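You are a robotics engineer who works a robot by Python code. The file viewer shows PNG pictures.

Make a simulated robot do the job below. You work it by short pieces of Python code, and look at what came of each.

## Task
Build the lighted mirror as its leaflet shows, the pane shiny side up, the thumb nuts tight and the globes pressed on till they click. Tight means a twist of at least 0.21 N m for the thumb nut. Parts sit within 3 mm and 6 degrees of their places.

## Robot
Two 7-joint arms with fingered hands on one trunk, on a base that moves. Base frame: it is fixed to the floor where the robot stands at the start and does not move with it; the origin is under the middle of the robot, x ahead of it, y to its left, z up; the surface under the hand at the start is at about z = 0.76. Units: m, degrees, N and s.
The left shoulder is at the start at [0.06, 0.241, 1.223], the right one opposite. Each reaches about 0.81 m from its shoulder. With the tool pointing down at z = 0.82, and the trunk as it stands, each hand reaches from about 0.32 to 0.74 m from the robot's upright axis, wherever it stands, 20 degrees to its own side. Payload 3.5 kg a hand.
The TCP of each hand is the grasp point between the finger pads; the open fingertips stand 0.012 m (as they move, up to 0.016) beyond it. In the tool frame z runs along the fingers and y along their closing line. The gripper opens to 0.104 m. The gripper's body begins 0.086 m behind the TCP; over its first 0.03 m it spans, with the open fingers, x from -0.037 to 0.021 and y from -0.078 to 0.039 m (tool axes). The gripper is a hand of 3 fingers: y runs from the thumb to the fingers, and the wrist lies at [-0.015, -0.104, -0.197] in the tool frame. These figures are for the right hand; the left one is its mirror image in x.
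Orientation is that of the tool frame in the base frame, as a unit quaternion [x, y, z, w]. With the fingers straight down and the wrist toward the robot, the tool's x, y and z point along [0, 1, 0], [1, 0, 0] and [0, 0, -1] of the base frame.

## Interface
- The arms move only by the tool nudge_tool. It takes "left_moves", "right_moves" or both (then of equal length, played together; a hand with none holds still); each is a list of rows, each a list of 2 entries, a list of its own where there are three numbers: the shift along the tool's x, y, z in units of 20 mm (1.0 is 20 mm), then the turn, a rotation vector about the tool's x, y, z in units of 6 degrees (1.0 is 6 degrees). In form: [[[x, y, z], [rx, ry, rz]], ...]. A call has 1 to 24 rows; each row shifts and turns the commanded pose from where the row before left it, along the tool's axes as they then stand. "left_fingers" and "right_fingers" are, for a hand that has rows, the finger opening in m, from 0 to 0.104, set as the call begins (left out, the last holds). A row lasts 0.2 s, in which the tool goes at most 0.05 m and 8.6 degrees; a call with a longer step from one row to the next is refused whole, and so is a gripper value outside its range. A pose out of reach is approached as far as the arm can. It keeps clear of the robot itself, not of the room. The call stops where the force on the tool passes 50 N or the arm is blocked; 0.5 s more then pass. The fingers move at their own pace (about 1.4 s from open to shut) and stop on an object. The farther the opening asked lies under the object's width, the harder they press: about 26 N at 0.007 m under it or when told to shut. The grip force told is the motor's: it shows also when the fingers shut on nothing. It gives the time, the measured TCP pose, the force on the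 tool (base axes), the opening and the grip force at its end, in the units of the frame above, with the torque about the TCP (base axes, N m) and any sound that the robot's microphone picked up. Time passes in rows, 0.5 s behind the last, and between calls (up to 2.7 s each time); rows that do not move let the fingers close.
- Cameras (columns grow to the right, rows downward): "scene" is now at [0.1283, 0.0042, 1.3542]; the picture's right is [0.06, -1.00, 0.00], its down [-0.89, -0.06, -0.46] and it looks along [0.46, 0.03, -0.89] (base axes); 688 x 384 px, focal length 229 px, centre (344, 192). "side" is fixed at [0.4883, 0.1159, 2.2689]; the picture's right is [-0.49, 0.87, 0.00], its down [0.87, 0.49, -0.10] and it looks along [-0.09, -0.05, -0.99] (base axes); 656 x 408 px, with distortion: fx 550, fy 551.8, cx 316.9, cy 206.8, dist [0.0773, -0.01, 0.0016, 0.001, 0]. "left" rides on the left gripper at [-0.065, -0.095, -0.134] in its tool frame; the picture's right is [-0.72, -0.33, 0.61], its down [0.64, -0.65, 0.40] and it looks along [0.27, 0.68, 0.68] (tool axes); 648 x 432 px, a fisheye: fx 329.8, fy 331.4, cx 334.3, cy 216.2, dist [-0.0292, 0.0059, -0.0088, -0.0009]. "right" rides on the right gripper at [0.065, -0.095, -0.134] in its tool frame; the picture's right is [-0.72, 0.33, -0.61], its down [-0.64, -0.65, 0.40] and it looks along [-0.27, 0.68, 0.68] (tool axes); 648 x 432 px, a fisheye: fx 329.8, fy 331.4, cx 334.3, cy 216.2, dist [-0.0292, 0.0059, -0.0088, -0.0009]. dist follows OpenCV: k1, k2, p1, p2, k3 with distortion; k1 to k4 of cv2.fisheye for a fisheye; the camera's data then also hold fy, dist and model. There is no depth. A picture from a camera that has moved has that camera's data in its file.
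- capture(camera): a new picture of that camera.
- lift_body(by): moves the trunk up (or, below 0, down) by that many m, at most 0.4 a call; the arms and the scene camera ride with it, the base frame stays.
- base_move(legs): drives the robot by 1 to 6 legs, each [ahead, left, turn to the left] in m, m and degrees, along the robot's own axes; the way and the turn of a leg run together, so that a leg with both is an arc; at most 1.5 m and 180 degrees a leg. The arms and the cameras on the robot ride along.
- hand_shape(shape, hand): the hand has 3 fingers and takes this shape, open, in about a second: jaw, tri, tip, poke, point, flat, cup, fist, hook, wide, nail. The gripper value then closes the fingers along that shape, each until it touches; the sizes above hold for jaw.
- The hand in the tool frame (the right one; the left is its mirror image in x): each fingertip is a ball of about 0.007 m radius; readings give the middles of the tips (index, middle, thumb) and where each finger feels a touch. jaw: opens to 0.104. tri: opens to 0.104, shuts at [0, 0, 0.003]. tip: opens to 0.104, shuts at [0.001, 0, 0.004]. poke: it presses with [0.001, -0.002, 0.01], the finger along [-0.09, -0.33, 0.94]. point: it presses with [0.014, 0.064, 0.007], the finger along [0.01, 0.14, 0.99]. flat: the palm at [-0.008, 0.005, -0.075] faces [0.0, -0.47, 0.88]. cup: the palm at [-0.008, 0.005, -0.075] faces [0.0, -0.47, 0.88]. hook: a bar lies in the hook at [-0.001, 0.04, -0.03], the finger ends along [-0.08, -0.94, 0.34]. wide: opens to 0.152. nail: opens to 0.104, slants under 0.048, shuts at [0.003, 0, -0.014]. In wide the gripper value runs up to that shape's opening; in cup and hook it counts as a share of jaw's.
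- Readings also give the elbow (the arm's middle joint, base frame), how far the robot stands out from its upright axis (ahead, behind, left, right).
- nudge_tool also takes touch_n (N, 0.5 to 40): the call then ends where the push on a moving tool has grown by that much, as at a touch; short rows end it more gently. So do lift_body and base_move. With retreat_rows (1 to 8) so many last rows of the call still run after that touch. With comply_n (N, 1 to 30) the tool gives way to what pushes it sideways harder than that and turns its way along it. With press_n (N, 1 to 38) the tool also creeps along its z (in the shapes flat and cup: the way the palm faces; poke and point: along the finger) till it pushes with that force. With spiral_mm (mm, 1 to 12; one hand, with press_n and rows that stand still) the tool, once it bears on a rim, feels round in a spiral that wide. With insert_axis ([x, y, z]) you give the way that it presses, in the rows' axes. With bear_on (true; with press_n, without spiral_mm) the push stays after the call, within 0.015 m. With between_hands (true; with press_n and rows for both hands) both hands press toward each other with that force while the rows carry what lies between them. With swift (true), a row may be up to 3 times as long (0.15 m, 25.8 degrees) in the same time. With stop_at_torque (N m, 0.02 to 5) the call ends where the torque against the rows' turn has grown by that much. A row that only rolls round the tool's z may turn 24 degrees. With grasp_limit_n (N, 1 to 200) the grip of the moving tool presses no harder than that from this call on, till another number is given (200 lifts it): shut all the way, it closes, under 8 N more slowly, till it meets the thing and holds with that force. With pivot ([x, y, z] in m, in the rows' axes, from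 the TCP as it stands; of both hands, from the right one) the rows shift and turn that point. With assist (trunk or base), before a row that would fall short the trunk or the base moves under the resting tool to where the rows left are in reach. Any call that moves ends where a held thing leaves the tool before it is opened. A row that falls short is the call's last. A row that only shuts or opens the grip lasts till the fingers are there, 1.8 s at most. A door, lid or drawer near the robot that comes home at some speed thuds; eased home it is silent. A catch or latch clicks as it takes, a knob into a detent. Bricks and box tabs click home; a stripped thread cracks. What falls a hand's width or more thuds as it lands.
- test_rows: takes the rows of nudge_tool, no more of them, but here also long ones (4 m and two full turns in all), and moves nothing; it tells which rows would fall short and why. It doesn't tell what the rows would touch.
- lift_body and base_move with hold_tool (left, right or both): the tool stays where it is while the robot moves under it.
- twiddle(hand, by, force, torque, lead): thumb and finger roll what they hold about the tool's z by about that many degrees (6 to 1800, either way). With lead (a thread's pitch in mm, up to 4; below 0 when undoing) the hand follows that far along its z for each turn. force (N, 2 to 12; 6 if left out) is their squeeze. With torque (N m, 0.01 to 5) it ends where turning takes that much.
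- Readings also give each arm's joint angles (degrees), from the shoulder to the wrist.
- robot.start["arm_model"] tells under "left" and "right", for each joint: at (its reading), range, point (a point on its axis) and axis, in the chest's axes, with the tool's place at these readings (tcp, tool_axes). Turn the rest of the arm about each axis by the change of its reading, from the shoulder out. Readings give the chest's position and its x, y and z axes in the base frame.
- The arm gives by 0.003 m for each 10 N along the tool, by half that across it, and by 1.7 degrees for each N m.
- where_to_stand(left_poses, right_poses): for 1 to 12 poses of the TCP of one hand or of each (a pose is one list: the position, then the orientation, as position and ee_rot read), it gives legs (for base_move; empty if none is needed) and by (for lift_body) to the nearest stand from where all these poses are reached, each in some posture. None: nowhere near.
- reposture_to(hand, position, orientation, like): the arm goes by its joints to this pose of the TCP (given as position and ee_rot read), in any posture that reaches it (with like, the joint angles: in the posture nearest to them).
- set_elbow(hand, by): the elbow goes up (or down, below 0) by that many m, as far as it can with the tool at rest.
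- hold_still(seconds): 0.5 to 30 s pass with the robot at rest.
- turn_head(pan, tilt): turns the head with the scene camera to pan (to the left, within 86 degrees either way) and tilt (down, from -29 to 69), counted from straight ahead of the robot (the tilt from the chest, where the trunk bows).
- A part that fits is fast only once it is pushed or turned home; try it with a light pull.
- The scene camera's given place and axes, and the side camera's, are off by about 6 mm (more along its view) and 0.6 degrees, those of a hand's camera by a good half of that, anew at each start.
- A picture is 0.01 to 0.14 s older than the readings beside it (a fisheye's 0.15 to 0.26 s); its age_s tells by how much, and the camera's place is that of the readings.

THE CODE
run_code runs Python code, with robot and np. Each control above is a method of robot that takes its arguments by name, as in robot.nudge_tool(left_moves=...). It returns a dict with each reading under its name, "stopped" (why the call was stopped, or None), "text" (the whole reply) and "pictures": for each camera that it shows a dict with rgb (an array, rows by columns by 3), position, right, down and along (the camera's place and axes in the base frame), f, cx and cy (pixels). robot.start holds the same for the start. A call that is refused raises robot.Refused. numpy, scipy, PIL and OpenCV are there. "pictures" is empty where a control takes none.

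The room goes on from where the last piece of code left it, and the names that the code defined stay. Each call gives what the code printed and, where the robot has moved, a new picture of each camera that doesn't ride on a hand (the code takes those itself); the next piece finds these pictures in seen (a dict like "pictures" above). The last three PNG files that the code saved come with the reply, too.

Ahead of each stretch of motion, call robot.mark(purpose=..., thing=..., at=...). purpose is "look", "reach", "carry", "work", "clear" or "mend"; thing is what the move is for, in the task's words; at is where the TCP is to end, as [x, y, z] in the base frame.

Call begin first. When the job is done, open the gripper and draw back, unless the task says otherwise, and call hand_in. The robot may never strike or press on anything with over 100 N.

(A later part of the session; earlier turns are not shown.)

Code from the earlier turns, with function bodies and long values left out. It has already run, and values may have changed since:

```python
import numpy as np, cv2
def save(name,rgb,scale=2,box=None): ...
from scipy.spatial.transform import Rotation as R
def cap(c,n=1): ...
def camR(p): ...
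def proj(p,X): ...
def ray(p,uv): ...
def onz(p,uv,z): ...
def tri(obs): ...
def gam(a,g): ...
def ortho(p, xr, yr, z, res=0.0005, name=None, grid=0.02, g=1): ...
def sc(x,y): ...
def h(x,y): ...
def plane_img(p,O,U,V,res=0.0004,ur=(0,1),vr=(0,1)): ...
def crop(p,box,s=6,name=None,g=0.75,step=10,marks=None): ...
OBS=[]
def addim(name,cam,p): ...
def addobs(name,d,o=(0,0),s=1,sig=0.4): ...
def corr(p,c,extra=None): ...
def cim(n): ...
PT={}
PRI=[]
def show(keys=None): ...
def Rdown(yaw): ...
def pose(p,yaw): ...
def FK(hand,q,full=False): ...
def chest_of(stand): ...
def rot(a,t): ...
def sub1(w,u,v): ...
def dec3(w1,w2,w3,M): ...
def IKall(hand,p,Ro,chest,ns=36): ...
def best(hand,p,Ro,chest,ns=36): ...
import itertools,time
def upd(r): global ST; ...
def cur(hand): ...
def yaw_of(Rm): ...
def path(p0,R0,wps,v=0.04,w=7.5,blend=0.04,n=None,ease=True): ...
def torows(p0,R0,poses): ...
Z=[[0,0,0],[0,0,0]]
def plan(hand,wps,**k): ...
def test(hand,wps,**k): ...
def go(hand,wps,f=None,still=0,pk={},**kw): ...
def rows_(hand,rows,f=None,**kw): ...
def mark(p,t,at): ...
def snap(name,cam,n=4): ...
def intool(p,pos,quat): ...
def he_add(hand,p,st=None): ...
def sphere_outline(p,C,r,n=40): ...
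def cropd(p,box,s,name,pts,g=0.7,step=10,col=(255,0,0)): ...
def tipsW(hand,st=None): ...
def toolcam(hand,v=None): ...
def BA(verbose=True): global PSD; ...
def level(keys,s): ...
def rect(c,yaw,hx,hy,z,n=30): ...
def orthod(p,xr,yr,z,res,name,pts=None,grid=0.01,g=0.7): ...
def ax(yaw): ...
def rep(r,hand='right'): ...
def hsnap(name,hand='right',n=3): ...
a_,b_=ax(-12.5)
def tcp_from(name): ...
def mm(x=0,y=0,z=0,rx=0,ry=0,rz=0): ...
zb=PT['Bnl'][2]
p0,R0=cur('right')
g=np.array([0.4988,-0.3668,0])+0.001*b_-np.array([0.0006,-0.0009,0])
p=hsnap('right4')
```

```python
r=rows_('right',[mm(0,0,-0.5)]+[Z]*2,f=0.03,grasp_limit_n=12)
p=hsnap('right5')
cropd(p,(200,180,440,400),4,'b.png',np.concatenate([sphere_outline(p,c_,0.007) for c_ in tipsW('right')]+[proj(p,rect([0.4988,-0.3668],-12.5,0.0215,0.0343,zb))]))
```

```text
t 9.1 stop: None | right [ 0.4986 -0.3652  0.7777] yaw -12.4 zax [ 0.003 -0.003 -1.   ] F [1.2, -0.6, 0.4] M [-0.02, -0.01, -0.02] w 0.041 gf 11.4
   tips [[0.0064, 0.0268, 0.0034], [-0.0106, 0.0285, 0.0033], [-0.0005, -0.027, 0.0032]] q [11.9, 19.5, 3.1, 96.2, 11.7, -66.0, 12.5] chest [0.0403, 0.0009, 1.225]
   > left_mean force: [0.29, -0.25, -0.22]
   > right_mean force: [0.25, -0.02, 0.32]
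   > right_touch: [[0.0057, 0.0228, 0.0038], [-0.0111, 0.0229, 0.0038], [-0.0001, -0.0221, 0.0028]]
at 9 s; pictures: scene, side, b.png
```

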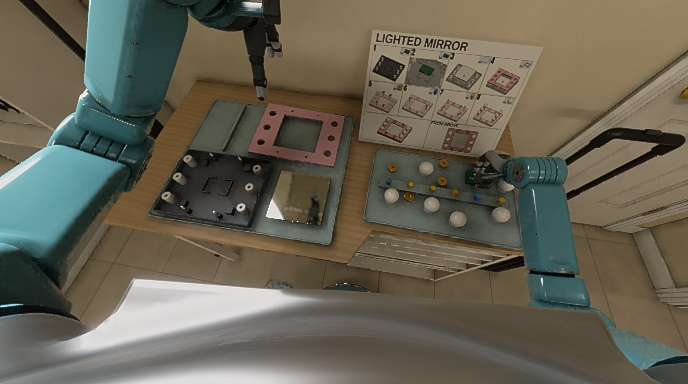

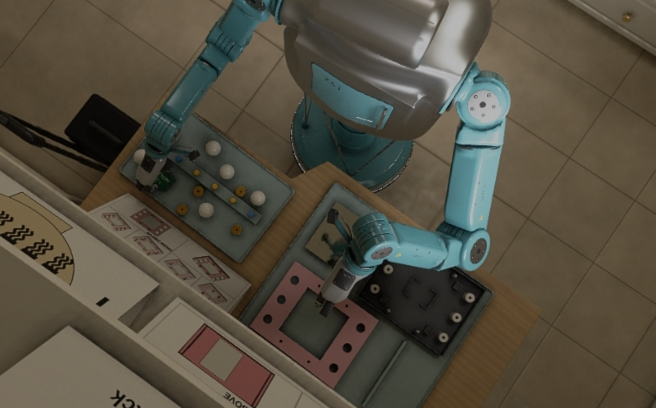

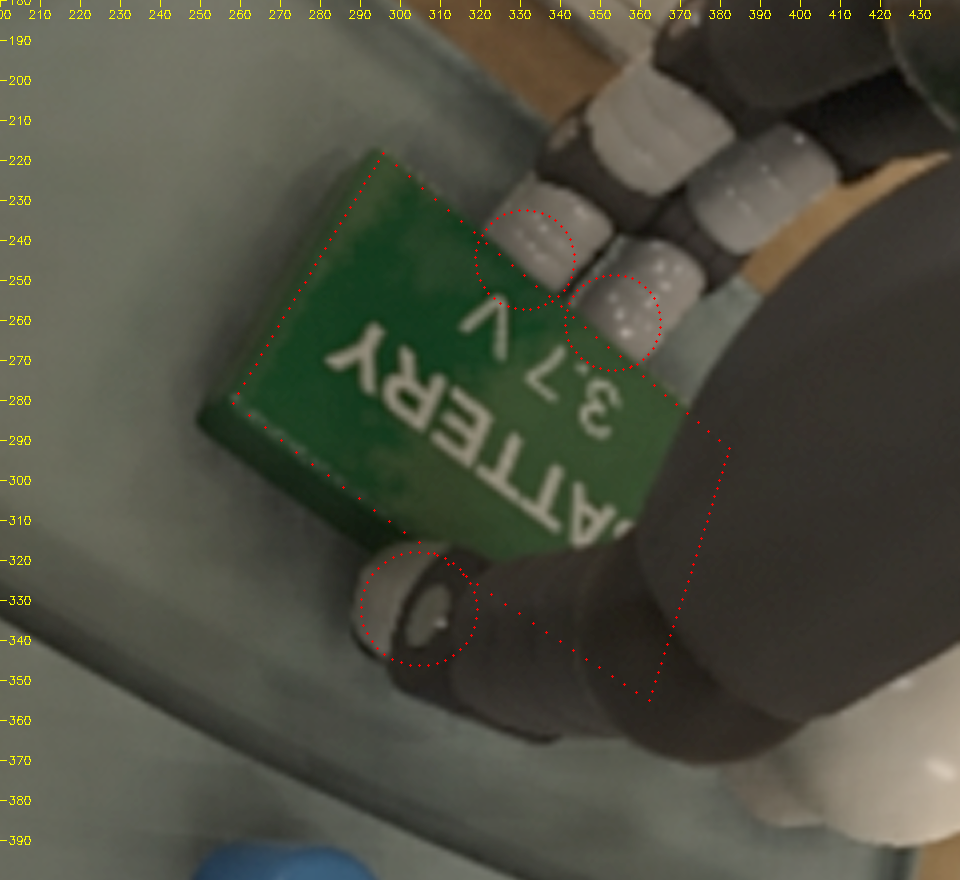

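```python
def Rt(yaw,roll=0,pitch=0):
    # roll: about tool y ; pitch: about tool x
    return Rdown(yaw)@R.from_euler('y',roll,degrees=True).as_matrix()@R.from_euler('x',pitch,degrees=True).as_matrix()
print(Rt(0,12)[:,2])
needR=[([0.477,-0.436,0.79],[Rt(-45),Rt(-20)]),([0.424,-0.408,0.87],[Rt(-40)]),([0.42,0.392,0.785],[Rt(-5.6)]),([0.42,0.392,0.85],[Rt(-5.6)]),([0.494,0.5,0.87],[Rt(30),Rt(50)]),([0.37,0.51,0.87],[Rt(30),Rt(50)]),([0.35,0.297,0.87],[Rt(10),Rt(30)]),([0.336,0.40,0.85],[Rt(-5.6)]),([0.387,0.068,0.84],[Rt(-5.6,12)]),([0.412,0.308,0.84],[Rt(-5.6,12)])]
needL=[([0.403,0.236,0.785],[Rt(-5.6,-12)]),([0.403,0.236,0.84],[Rt(-5.6,-12)]),([0.428,0.476,0.84],[Rt(-5.6,-12)])]
res=[];t=time.time()
for x,y,hd,dz in itertools.product([-0.16,-0.11,-0.06],[0.14,0.2,0.26],[10,18,26,34],[0]):
    ch=chest_of((x,y,hd,dz));ms=[]
    for hand,nd in(('right',needR),('left',needL)):
      for p_,Rs in nd:
        ms.append(max([(lambda o:o[0] if o else -1)(best(hand,p_,Ro,ch,24)) for Ro in Rs]))
    res.append((round(min(ms),1),(x,y,hd,dz),np.round(ms)))
res.sort(key=lambda r:-r[0])
for r_ in res[:14]: print(r_)
print(time.time()-t)
```

```text
[ 0.          0.20791169 -0.9781476 ]
(np.float64(10.8), (-0.11, 0.2, 26, 0), array([37., 46., 29., 31., 16., 26., 26., 22., 14., 34., 11., 14., 37.]))
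(np.float64(10.7), (-0.06, 0.26, 18, 0), array([19., 51., 29., 27., 25., 27., 19., 17., 11., 31., 19., 21., 54.]))
(np.float64(6.9), (-0.06, 0.26, 26, 0), array([18., 47., 30., 25., 39., 37., 12., 14.,  7., 24.,  9., 11., 42.]))
(np.float64(6.1), (-0.06, 0.2, 26, 0), array([55., 44., 28., 26., 25., 26., 19., 16.,  6., 26., 19., 21., 47.]))
(np.float64(5.0), (-0.06, 0.2, 18, 0), array([54., 46., 18., 21.,  5., 14., 26., 16., 11., 35., 29., 31., 57.]))
(np.float64(3.5), (-0.06, 0.14, 34, 0), array([53., 41., 27., 26., 25., 25., 22., 17.,  3., 24., 18., 20., 36.]))
(np.float64(2.5), (-0.06, 0.2, 34, 0), array([53., 42., 29., 24., 40., 37., 15., 14.,  3., 24.,  9., 11., 34.]))
(-1, (-0.16, 0.14, 10, 0), array([-1., 64., -1., -1., -1., -1., 29., -1., 40., 19., 36., 40., 57.]))
(-1, (-0.16, 0.14, 18, 0), array([34., 58., -1., -1., -1., -1., 40.,  3., 32., 32., 23., 27., 39.]))
(-1, (-0.16, 0.14, 26, 0), array([41., 47., -1., 15., -1., -1., 44., 18., 25., 41.,  4., 13., -1.]))
(-1, (-0.16, 0.14, 34, 0), array([43., 45., 25., 31., -1., 24., 36., 28., 20., 39., -1., -1., -1.]))
(-1, (-0.16, 0.2, 10, 0), array([-1., 57., -1., -1., -1., -1., 40.,  7., 37., 32., 27., 31., 56.]))
(-1, (-0.16, 0.2, 18, 0), array([-1., 62.,  8., 17., -1.,  7., 43., 19., 30., 43., 13., 18., 40.]))
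(-1, (-0.16, 0.2, 26, 0), array([-1., 54., 26., 31., -1., 24., 34., 28., 24., 42., -1.,  2., 14.]))
14.495728731155396
at 9 s; pictures: none, as the robot has not moved
```

```python
mark('carry','battery',[0.41,0.385,0.89])
p0,R0=cur('right')
wp=[(p0+[0,0,0.07],-12.5),([0.52,-0.06,0.90],-29.6)]
test('right',wp)
r=go('right',wp,pk=dict(v=0.045,blend=0.05))
if r['stopped'] is None and r['right_grip_width']>0.038:
    r=upd(robot.base_move(legs=[[-0.0387,0.2296,24]]));rep(r);print(r['robot x, y, heading'],r['left_position'])
```

```text
12 every row is in reach
right fingertips at the last pose, as now bent (base frame): [[0.549, -0.069, 0.897], [0.541, -0.084, 0.897], [0.499, -0.047, 0.899]]
t 11.8 stop: None | right [ 0.521  -0.061   0.9017] yaw -29.8 zax [-0.01   0.001 -1.   ] F [0.5, 0.1, -0.1] M [0.0, -0.04, 0.05] w 0.0407 gf 12.4
   tips [[0.0064, 0.0268, 0.0034], [-0.0106, 0.0285, 0.0033], [-0.0005, -0.027, 0.0032]] q [42.1, -1.4, -43.2, 92.8, -12.2, -107.6, 65.2] chest [0.0404, 0.0008, 1.2251]
   > right_touch: [[0.0067, 0.0234, 0.0038], [-0.0108, 0.0229, 0.0043], [0.0001, -0.0219, 0.0031]]
t 13.8 stop: None | right [0.4144 0.3732 0.9023] yaw -5.3 zax [-0.007 -0.004 -1.   ] F [0.3, 0.3, -0.9] M [0.01, -0.01, -0.02] w 0.0405 gf 11.9
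   tips [[0.0064, 0.0268, 0.0034], [-0.0106, 0.0285, 0.0033], [-0.0005, -0.027, 0.0032]] q [42.0, -1.4, -43.2, 92.8, -12.1, -107.5, 65.2] chest [-0.0485, 0.2302, 1.2246]
   > right_touch: [[0.0057, 0.0228, 0.0044], [-0.0108, 0.0229, 0.0031], [-0.0004, -0.0222, 0.0023]]
[-0.086, 0.2117, 24.8] [0.3046, 0.5765, 1.0891]
at 14 s; pictures: scene, side
```

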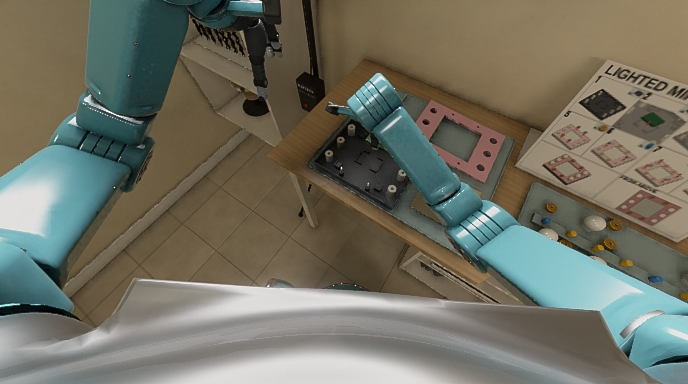

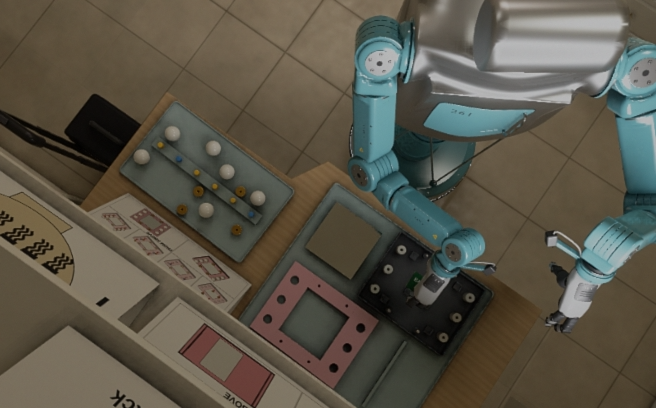

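```python
p=hsnap('right6',n=6);snap('scene6','scene',6);snap('side6','side',6);hsnap('left6','left',4)
cropd(p,(0,0,648,432),2,'a.png',proj(p,[PT[k] for k in PT if k[0] in 'SHhFW']),0.6,step=40)
p=cim('scene6');cropd(p,(295,80,535,240),5,'b.png',proj(p,[PT[k] for k in PT if k[0] in 'SHhFWP']),0.6)
p=cim('side6');cropd(p,(290,190,500,365),6,'c.png',proj(p,[PT[k] for k in PT if k[0] in 'SP']),0.5)
```

```text
at 14 s; pictures: a.png, b.png, c.png
```

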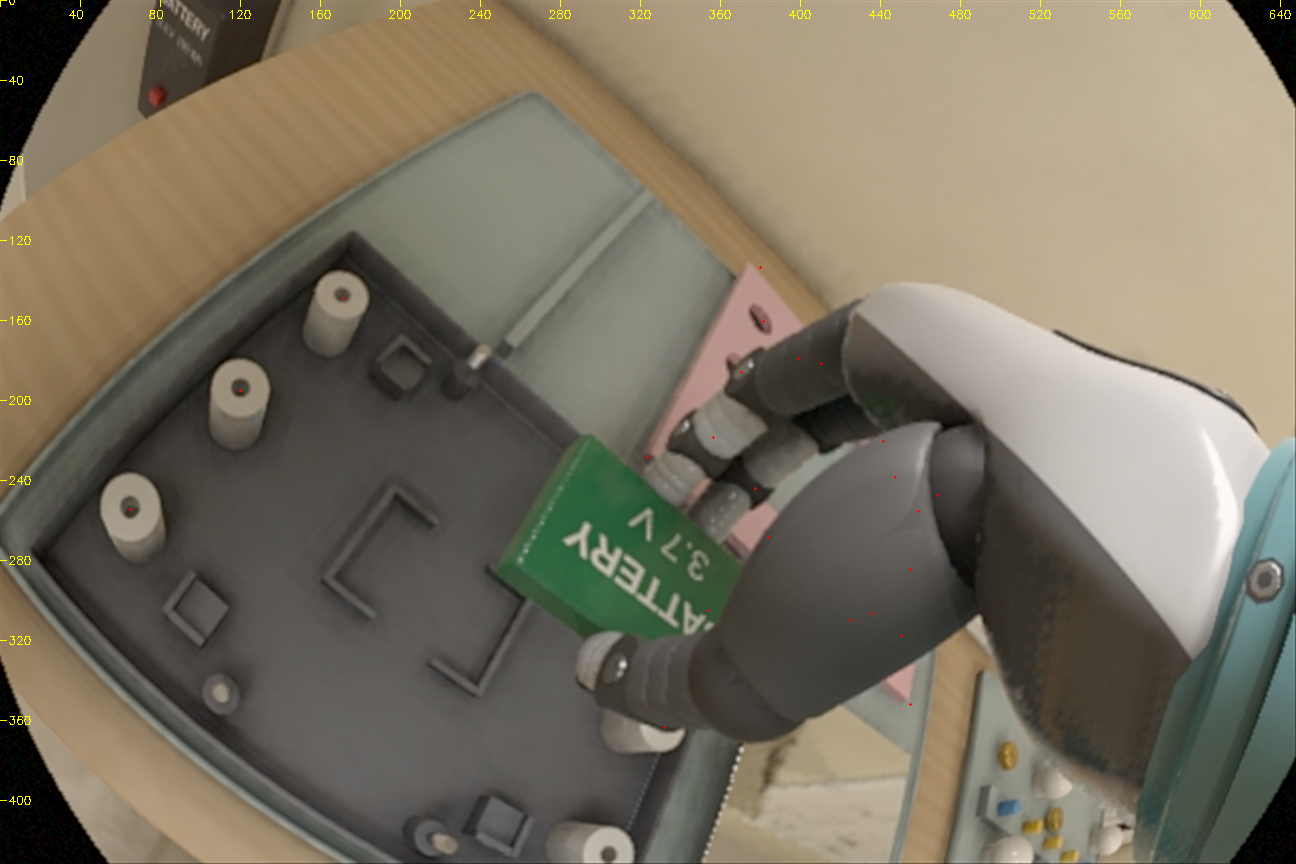

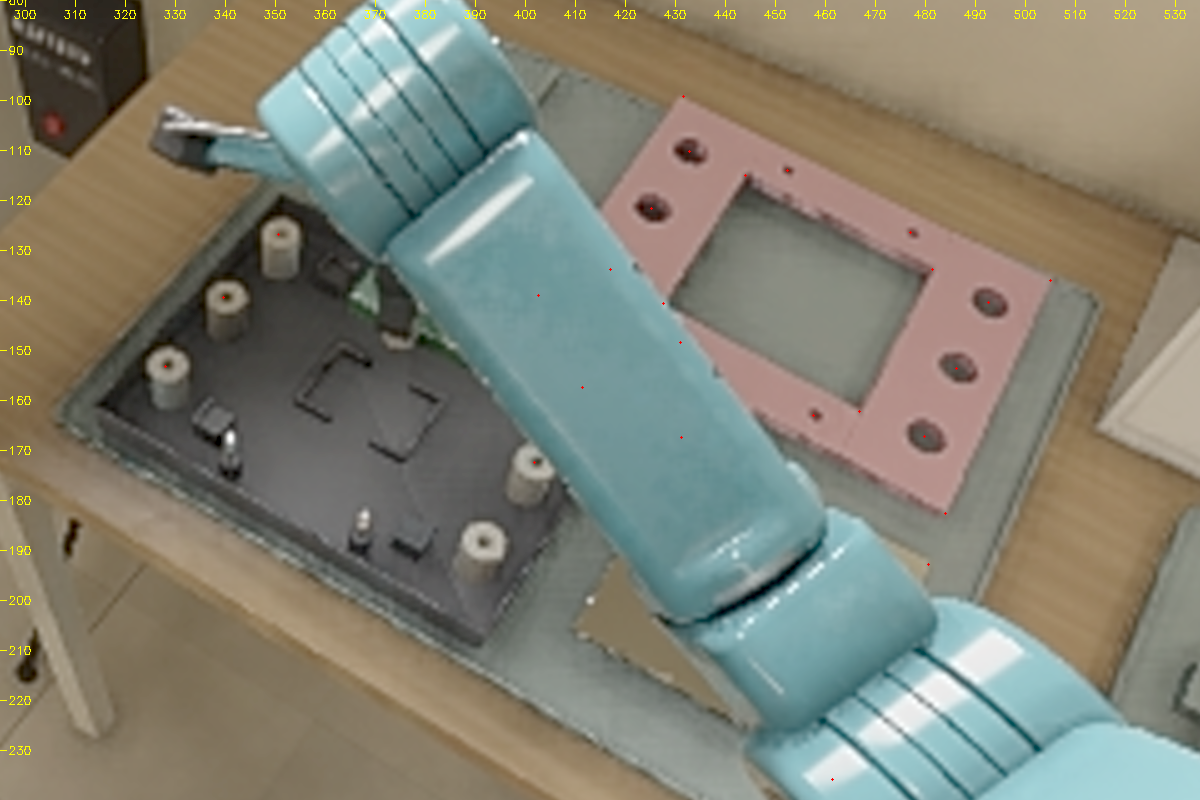

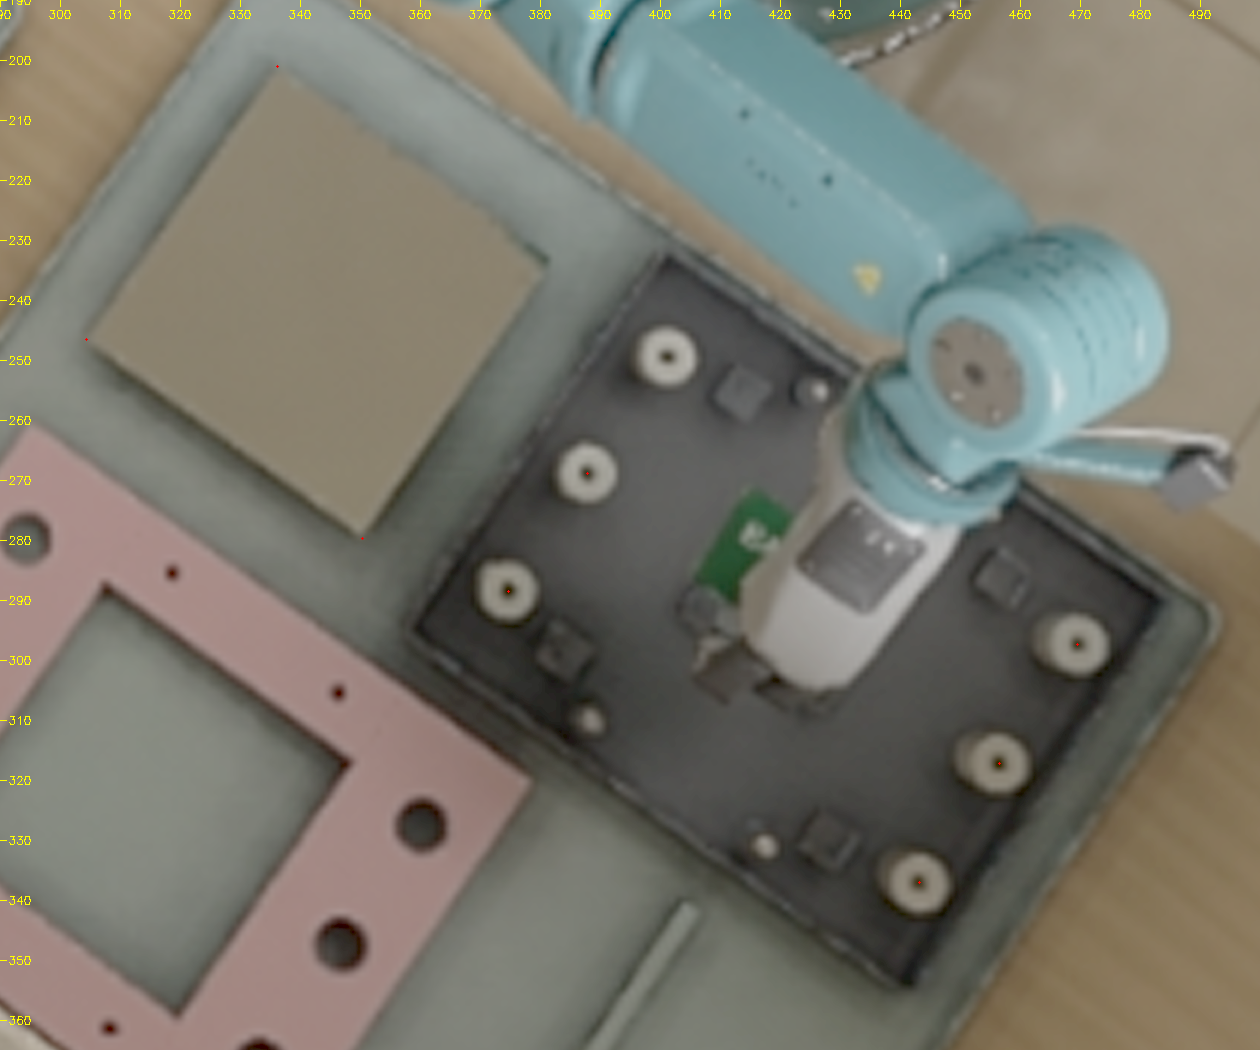

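```python
p=cim('right6')
crop(p,(130,105,290,275),7,'a.png',0.5)
crop(p,(10,170,200,370),6,'b.png',0.5)
crop(p,(170,270,350,432),7,'c.png',0.5)
```

```text
at 14 s; pictures: a.png, b.png, c.png
```

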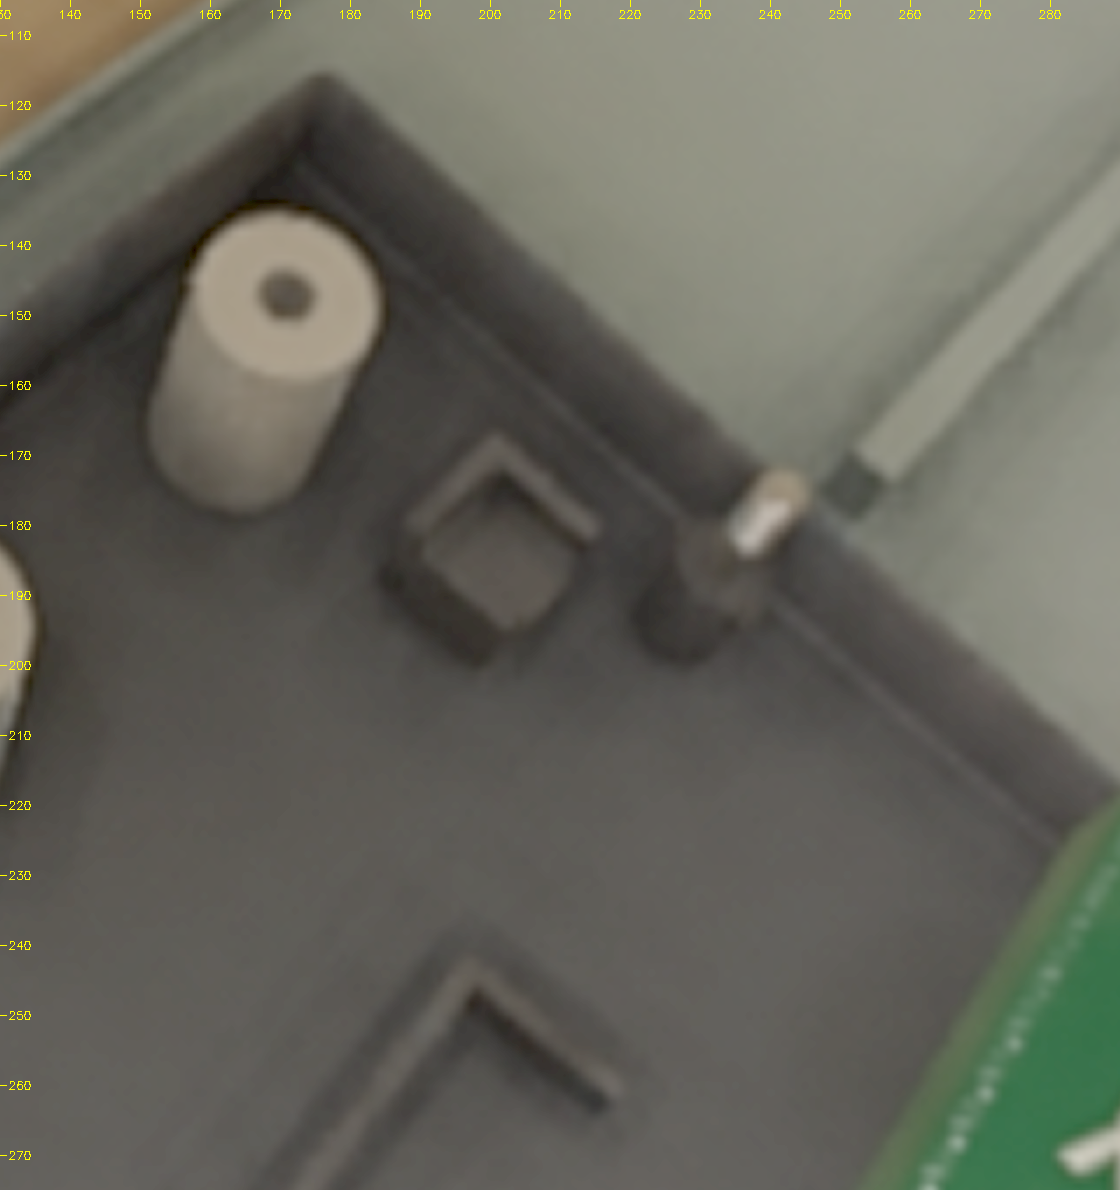

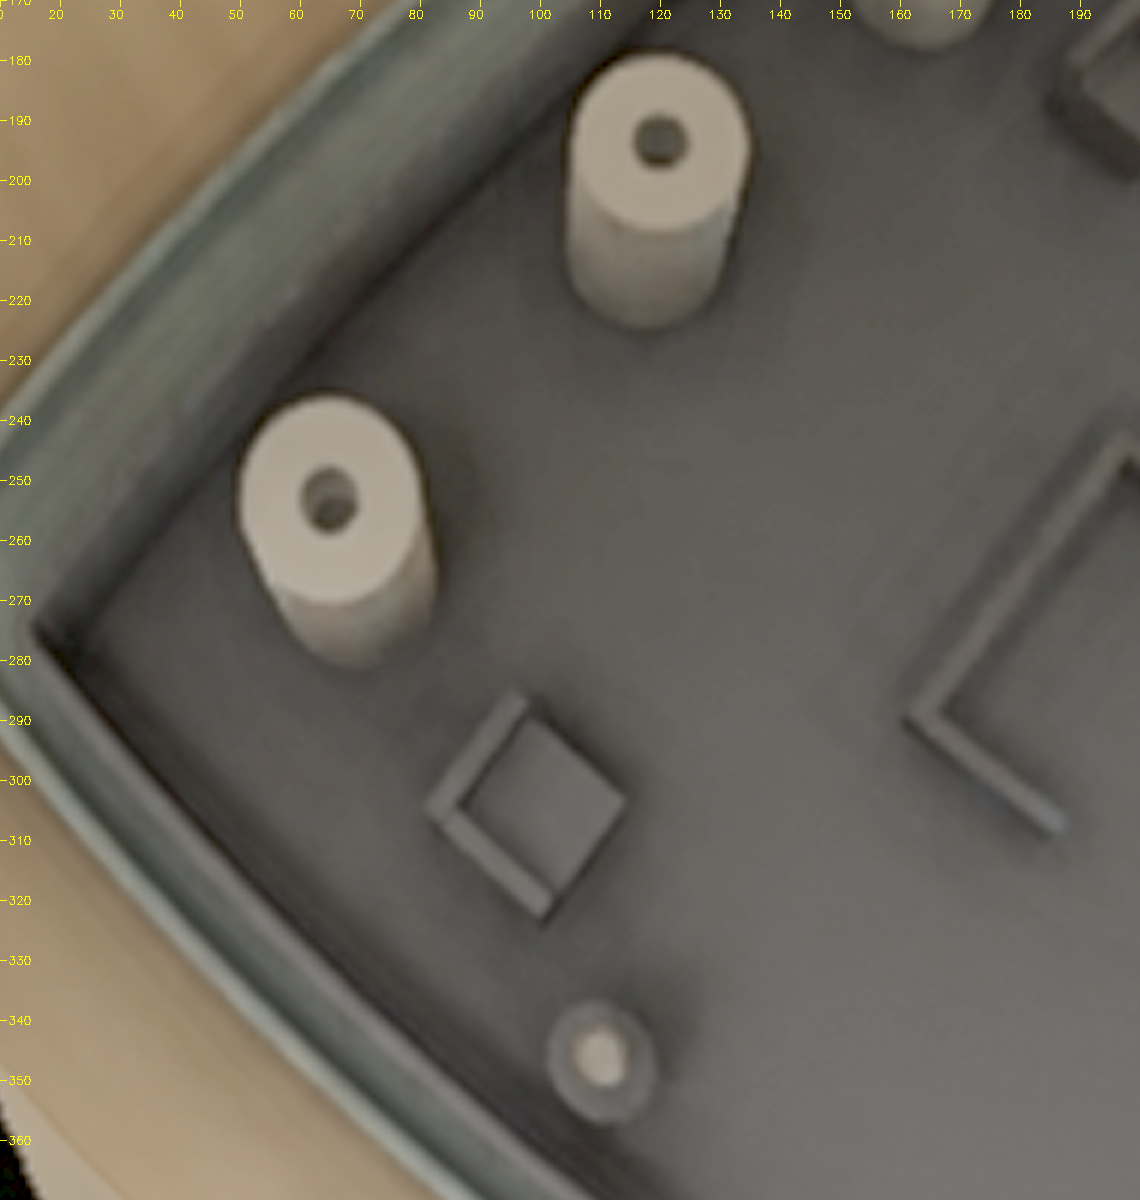

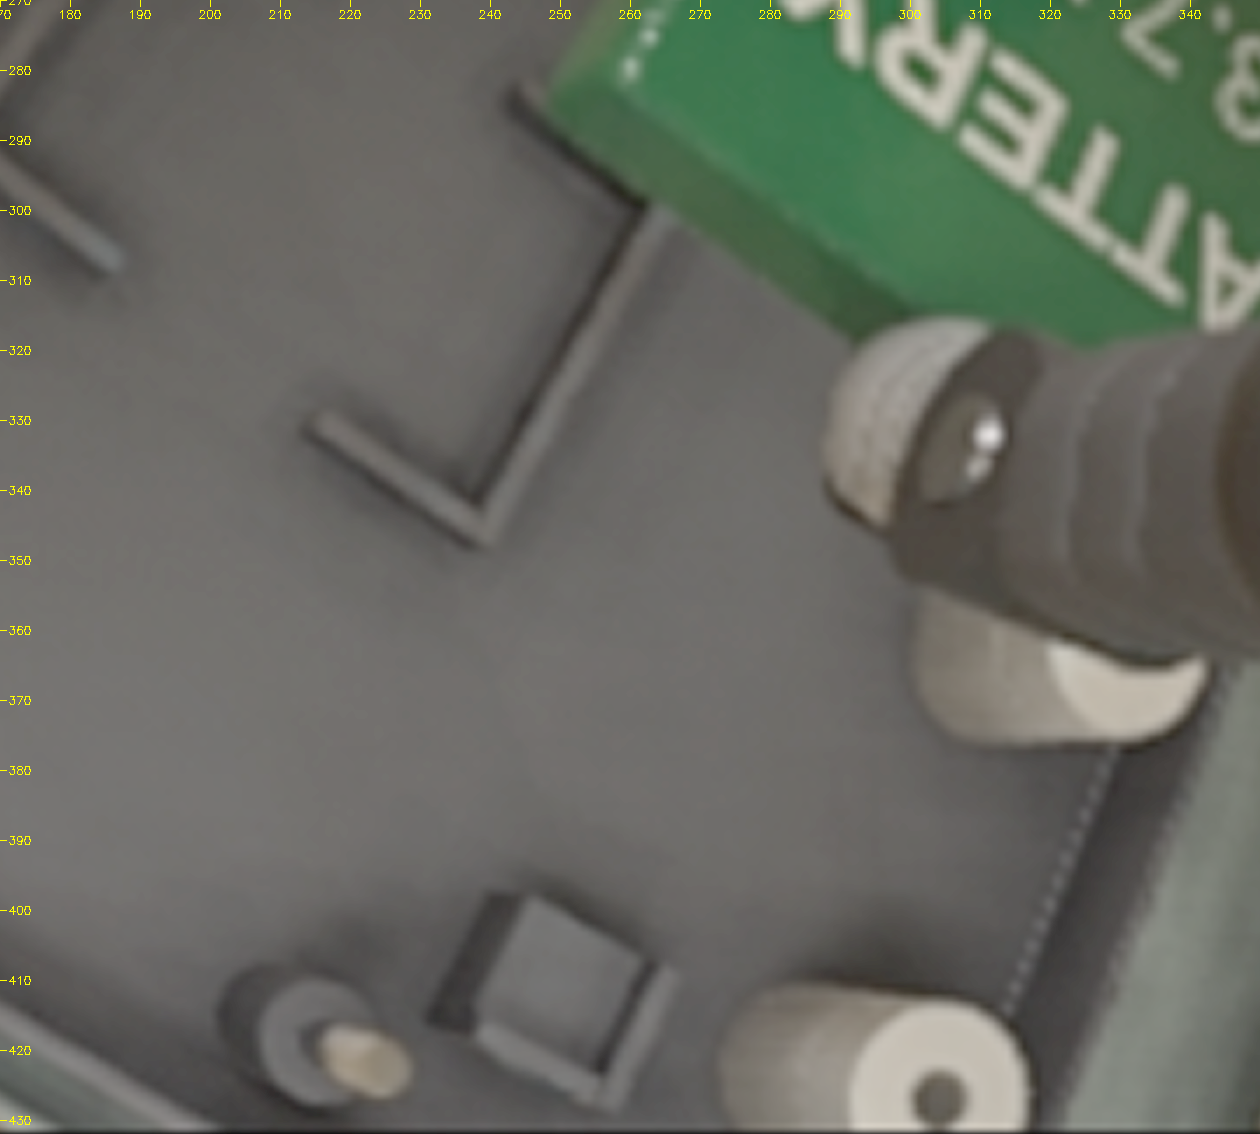

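```python
addobs('right6',dict(SL3=(286,295),Tfl=(784,491,.6),Kfl=(499,466,.6),Qfl=(510,634,.8),Cfl=(476,990,.6)),(130,105),7,.3)
addobs('right6',dict(SL2=(661,141),SL1=(328,499),Knl=(458,806,.5),Qnl=(628,801,.6),Tnl=(602,1056,.5),Cnl=(940,712,.5)),(10,170),6,.3)
addobs('right6',dict(SR1=(940,1099),Tnr=(385,1068,.6),Knr=(601,1075,.5),Qnr=(532,897,.6),Cnr=(482,516,.5),Cfr=(650,205,.8)),(170,270),7,.3)
addobs('scene6',dict(SL3=(281,234),SL2=(227,297),SL1=(167,365),SR2=(536,462),SR1=(484,542),HL3=(690,150),HL2=(653,207),HR3=(990,302),HR2=(958,367),HR1=(926,436),hfl=(788,170),hfr=(912,232),hnr=(815,414),Tnl=(230,434,.6),Tnr=(363,512,.6),Pnl=(577,628,.7)),(295,80),5,.3)
addobs('side0',dict(SR1=(667,356),Tnr=(821,390,.4),Tfr=(591,721,.4),Tfl=(766,847,.4),Pnl=(549,268,.5),Pfl=(361,537,.5)),(290,190),6,.25)
addobs('scene0',dict(Tfl=(421,381),Tfr=(593,402),Tnl=(246,693),Tnr=(441,728)),(140,90),6,.6)
addobs('side0',dict(Tnl=(1127,427)),(230,190),5,.5)
PRI.append(level(['Tfl','Tfr','Tnl','Tnr'],.0003))
def symS(pt):
    c=np.mean([pt[k] for k in ['SL1','SL2','SL3','SR1','SR2','SR3']],0)
    o=[(pt[a]+pt[b]-2*c)[:2] for a,b in [('SL1','SR3'),('SL2','SR2'),('SL3','SR1'),('Tfl','Tnr'),('Tfr','Tnl')]]
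    o+=[(pt['SL1']+pt['SL3']-2*pt['SL2'])[:2]]
    u=(pt['SL3']-pt['SL1']);u/=np.linalg.norm(u)
    o+=[[u@(pt['SL2']-pt['SR2']),u@(pt['Tfl']-pt['Tfr'])]]
    return np.concatenate(o)/0.0002
PRI.append(symS)
BA()
def baseframe():
    c=np.mean([PT[k] for k in ['SL1','SL2','SL3','SR1','SR2','SR3']],0)
    v=sum(PT['SL%d'%i]-PT['SR%d'%i] for i in (1,2,3));return c,np.degrees(np.arctan2(-v[0],v[1]))
BC,BY=baseframe();print(BC,BY)
def tob(X): a,b=ax(BY);d=np.asarray(X)-BC;return np.round([d@a,d@b,X[2]],4)
def fromb(u,v,z): a,b=ax(BY);X=BC+u*a+v*b;X[2]=z;return X
for k in sorted(PT):
    if k[0] in 'ST': print(k,tob(PT[k]),np.round(PSD[k]*1e3,1))
show(['Pfl','Pfr','Pnl','Pnr'])
for a,b in [('Pfl','Pfr'),('Pnl','Pnr'),('Pfl','Pnl'),('Pfr','Pnr'),('HL1','HR1'),('HL1','HL3'),('hnl','hnr'),('hnl','hfl'),('Wnl','Wnr'),('Wnl','Wfl'),('Fnl','Fnr'),('Fnr','Ffr')]: print(a,b,round(np.linalg.norm(PT[a]-PT[b]),4))
ob={o[1]:o[2] for o in OBS if o[0]=='right6'}
for k in ['Kfl','Knl','Knr','Qfl','Qnl','Qnr']:
    print(k,[tob(onz(cim('right6'),ob[k],z)) for z in (0.78,0.785,0.79)])
for k in ['Cfl','Cnl','Cnr','Cfr']:
    print(k,[tob(onz(cim('right6'),ob[k],z)) for z in (0.77,0.775,0.78)])
```

```text
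cost 108.8 dof 319
scene [-2.1 -3.3 -7.2] [-0.17 -0.22  0.05] sd [1.6 2.1 1.7] [0.18 0.13 0.12]
side [ 2.1  1.7 -0.3] [-0.24  0.02 -0.13] sd [3.9 4.2 2.2] [0.16 0.15 0.09]
left [0.8 3.6 3.7] [ 0.04 -0.03  0.21] sd [1.  1.  1.8] [0.2  0.2  0.17]
right [-2.5  0.8  6.7] [0.19 0.   0.09] sd [0.7 0.6 1.6] [0.15 0.16 0.13]
tips left [[-0.1, -0.4], [0.4, 0.5]]
tips right [[-0.1, -0.0], [-0.4, -0.1], [0.3, 0.7], [-0.3, -0.5]]
scene0 rms 0.25 [ 0.3 -0.1 -0. ] [-0.01 -0.    0.01] []
side0 rms 0.19 [ 0.  0. -0.] [-0.  0. -0.] []
left0 rms 0.19 [-0.2  0.2  0.1] [ 0.03 -0.04  0.08] []
right0 rms 0.27 [0.3 0.2 0.8] [0.05 0.11 0.1 ] []
right1 rms 0.23 [-1.1 -0.7 -2.1] [ 0.15 -0.19 -0.12] []
right2 rms 0.25 [1.1 0.9 0.3] [-0.04  0.07  0.13] []
right3 rms 0.55 [ 0.1 -0.4  1.1] [-0.   -0.03 -0.11] []
right6 rms 0.18 [0.  0.3 0.1] [-0.12  0.1   0.03] []
scene6 rms 0.30 [-0.3  0.  -0.1] [-0.   -0.02 -0.01] []
[0.4224195 0.3976691 0.8058228] -5.678460802917721
SL1 [-0.062   0.1071  0.8058] [1.5 1.2 1.5]
SL2 [0.     0.1071 0.8059] [1.5 1.2 1.5]
SL3 [0.062  0.1071 0.8058] [1.6 1.2 1.5]
SR1 [-0.062  -0.1071  0.8058] [1.3 1.  1.5]
SR2 [-0.     -0.1071  0.8058] [1.4 1.  1.5]
SR3 [ 0.0621 -0.1071  0.8059] [1.4 1.  1.5]
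Tfl [0.0875 0.045  0.8104] [1.6 1.2 1.6]
Tfr [ 0.0875 -0.0451  0.8105] [1.5 1.1 1.6]
Tnl [-0.0876  0.045   0.8106] [1.5 1.1 1.6]
Tnr [-0.0875 -0.045   0.8106] [1.4 1.1 1.6]
Pfl [0.4856 0.2202 0.7816] [1.5 1.1 1.8]
Pfr [0.4697 0.0697 0.7816] [1.4 0.9 1.8]
Pnl [0.3377 0.2346 0.7816] [1.7 1.4 1.8]
Pnr [0.3202 0.0839 0.7816] [1.4 1.  1.8]
Pfl Pfr 0.1514
Pnl Pnr 0.1517
Pfl Pnl 0.1486
Pfr Pnr 0.1501
HL1 HR1 0.2141
HL1 HL3 0.1246
hnl hnr 0.0902
hnl hfl 0.1751
Wnl Wnr 0.1343
Wnl Wfl 0.134
Fnl Fnr 0.2715
Fnr Ffr 0.2099
Kfl [array([0.083 , 0.0772, 0.78  ]), array([0.0795, 0.0764, 0.785 ]), array([0.0759, 0.0757, 0.79  ])]
Knl [array([-0.0746,  0.0772,  0.78  ]), array([-0.0751,  0.0765,  0.785 ]), array([-0.0755,  0.0757,  0.79  ])]
Knr [array([-0.0748, -0.0805,  0.78  ]), array([-0.0752, -0.0781,  0.785 ]), array([-0.0756, -0.0757,  0.79  ])]
Qfl [array([0.0647, 0.0606, 0.78  ]), array([0.0616, 0.0602, 0.785 ]), array([0.0584, 0.0598, 0.79  ])]
Qnl [array([-0.0589,  0.0605,  0.78  ]), array([-0.0596,  0.0601,  0.785 ]), array([-0.0604,  0.0597,  0.79  ])]
Qnr [array([-0.0593, -0.0631,  0.78  ]), array([-0.0601, -0.0611,  0.785 ]), array([-0.0608, -0.0591,  0.79  ])]
Cfl [array([0.0285, 0.0353, 0.77  ]), array([0.0261, 0.0354, 0.775 ]), array([0.0238, 0.0355, 0.78  ])]
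Cnl [array([-0.0194,  0.0352,  0.77  ]), array([-0.0209,  0.0353,  0.775 ]), array([-0.0223,  0.0353,  0.78  ])]
Cnr [array([-0.0198, -0.0395,  0.77  ]), array([-0.0213, -0.038 ,  0.775 ]), array([-0.0227, -0.0365,  0.78  ])]
Cfr [array([ 0.028 , -0.0388,  0.77  ]), array([ 0.0256, -0.0373,  0.775 ]), array([ 0.0233, -0.0358,  0.78  ])]
at 14 s; pictures: none, as the robot has not moved
```

```python
tc=toolcam('right')
print(onz(tc,(259.5,281.5),0.0005),onz(tc,(295.3,217),0.0005),onz(tc,(248.5,286),0.0115))
a_,b_=ax(BY)
mark('carry','battery',fromb(0,0.001,0.785))
r=go('right',[(fromb(-0.0003,0.001,0.85),BY),(fromb(-0.0003,0.001,0.797),BY)],pk=dict(v=0.035))
p=hsnap('right7',n=4)
def basepts():
    return np.concatenate([rect(BC,BY,0.0231,0.0358,0.780),rect(BC,BY,0.0757,0.0757,0.790,60)]+[[PT[k] for k in PT if k[0] in 'ST']])
cropd(p,(0,0,648,432),2,'a.png',proj(p,basepts()),0.55,step=40)
cropd(p,(225,195,385,345),7,'b.png',proj(p,basepts()),0.55)
```

```text
[ 0.03190315 -0.02161303  0.0005    ] [0.0331283  0.02160369 0.0005    ] [ 0.03269367 -0.02150571  0.0115    ]
t 15.3 stop: None | right [0.4228 0.3999 0.7967] yaw -5.8 zax [-0.003  0.    -1.   ] F [-0.3, -0.3, -0.3] M [-0.02, -0.01, -0.05] w 0.0405 gf 12.2
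   tips [[0.0064, 0.0268, 0.0034], [-0.0106, 0.0285, 0.0033], [-0.0005, -0.027, 0.0032]] q [43.7, -1.4, -54.1, 71.3, -7.7, -89.3, 79.7] chest [-0.0485, 0.2303, 1.2243]
   > right_touch: [[0.0066, 0.0225, 0.0041], [-0.0111, 0.0228, 0.0045], [0.0, -0.0221, 0.0026]]
at 15 s; pictures: scene, side, a.png, b.png
```

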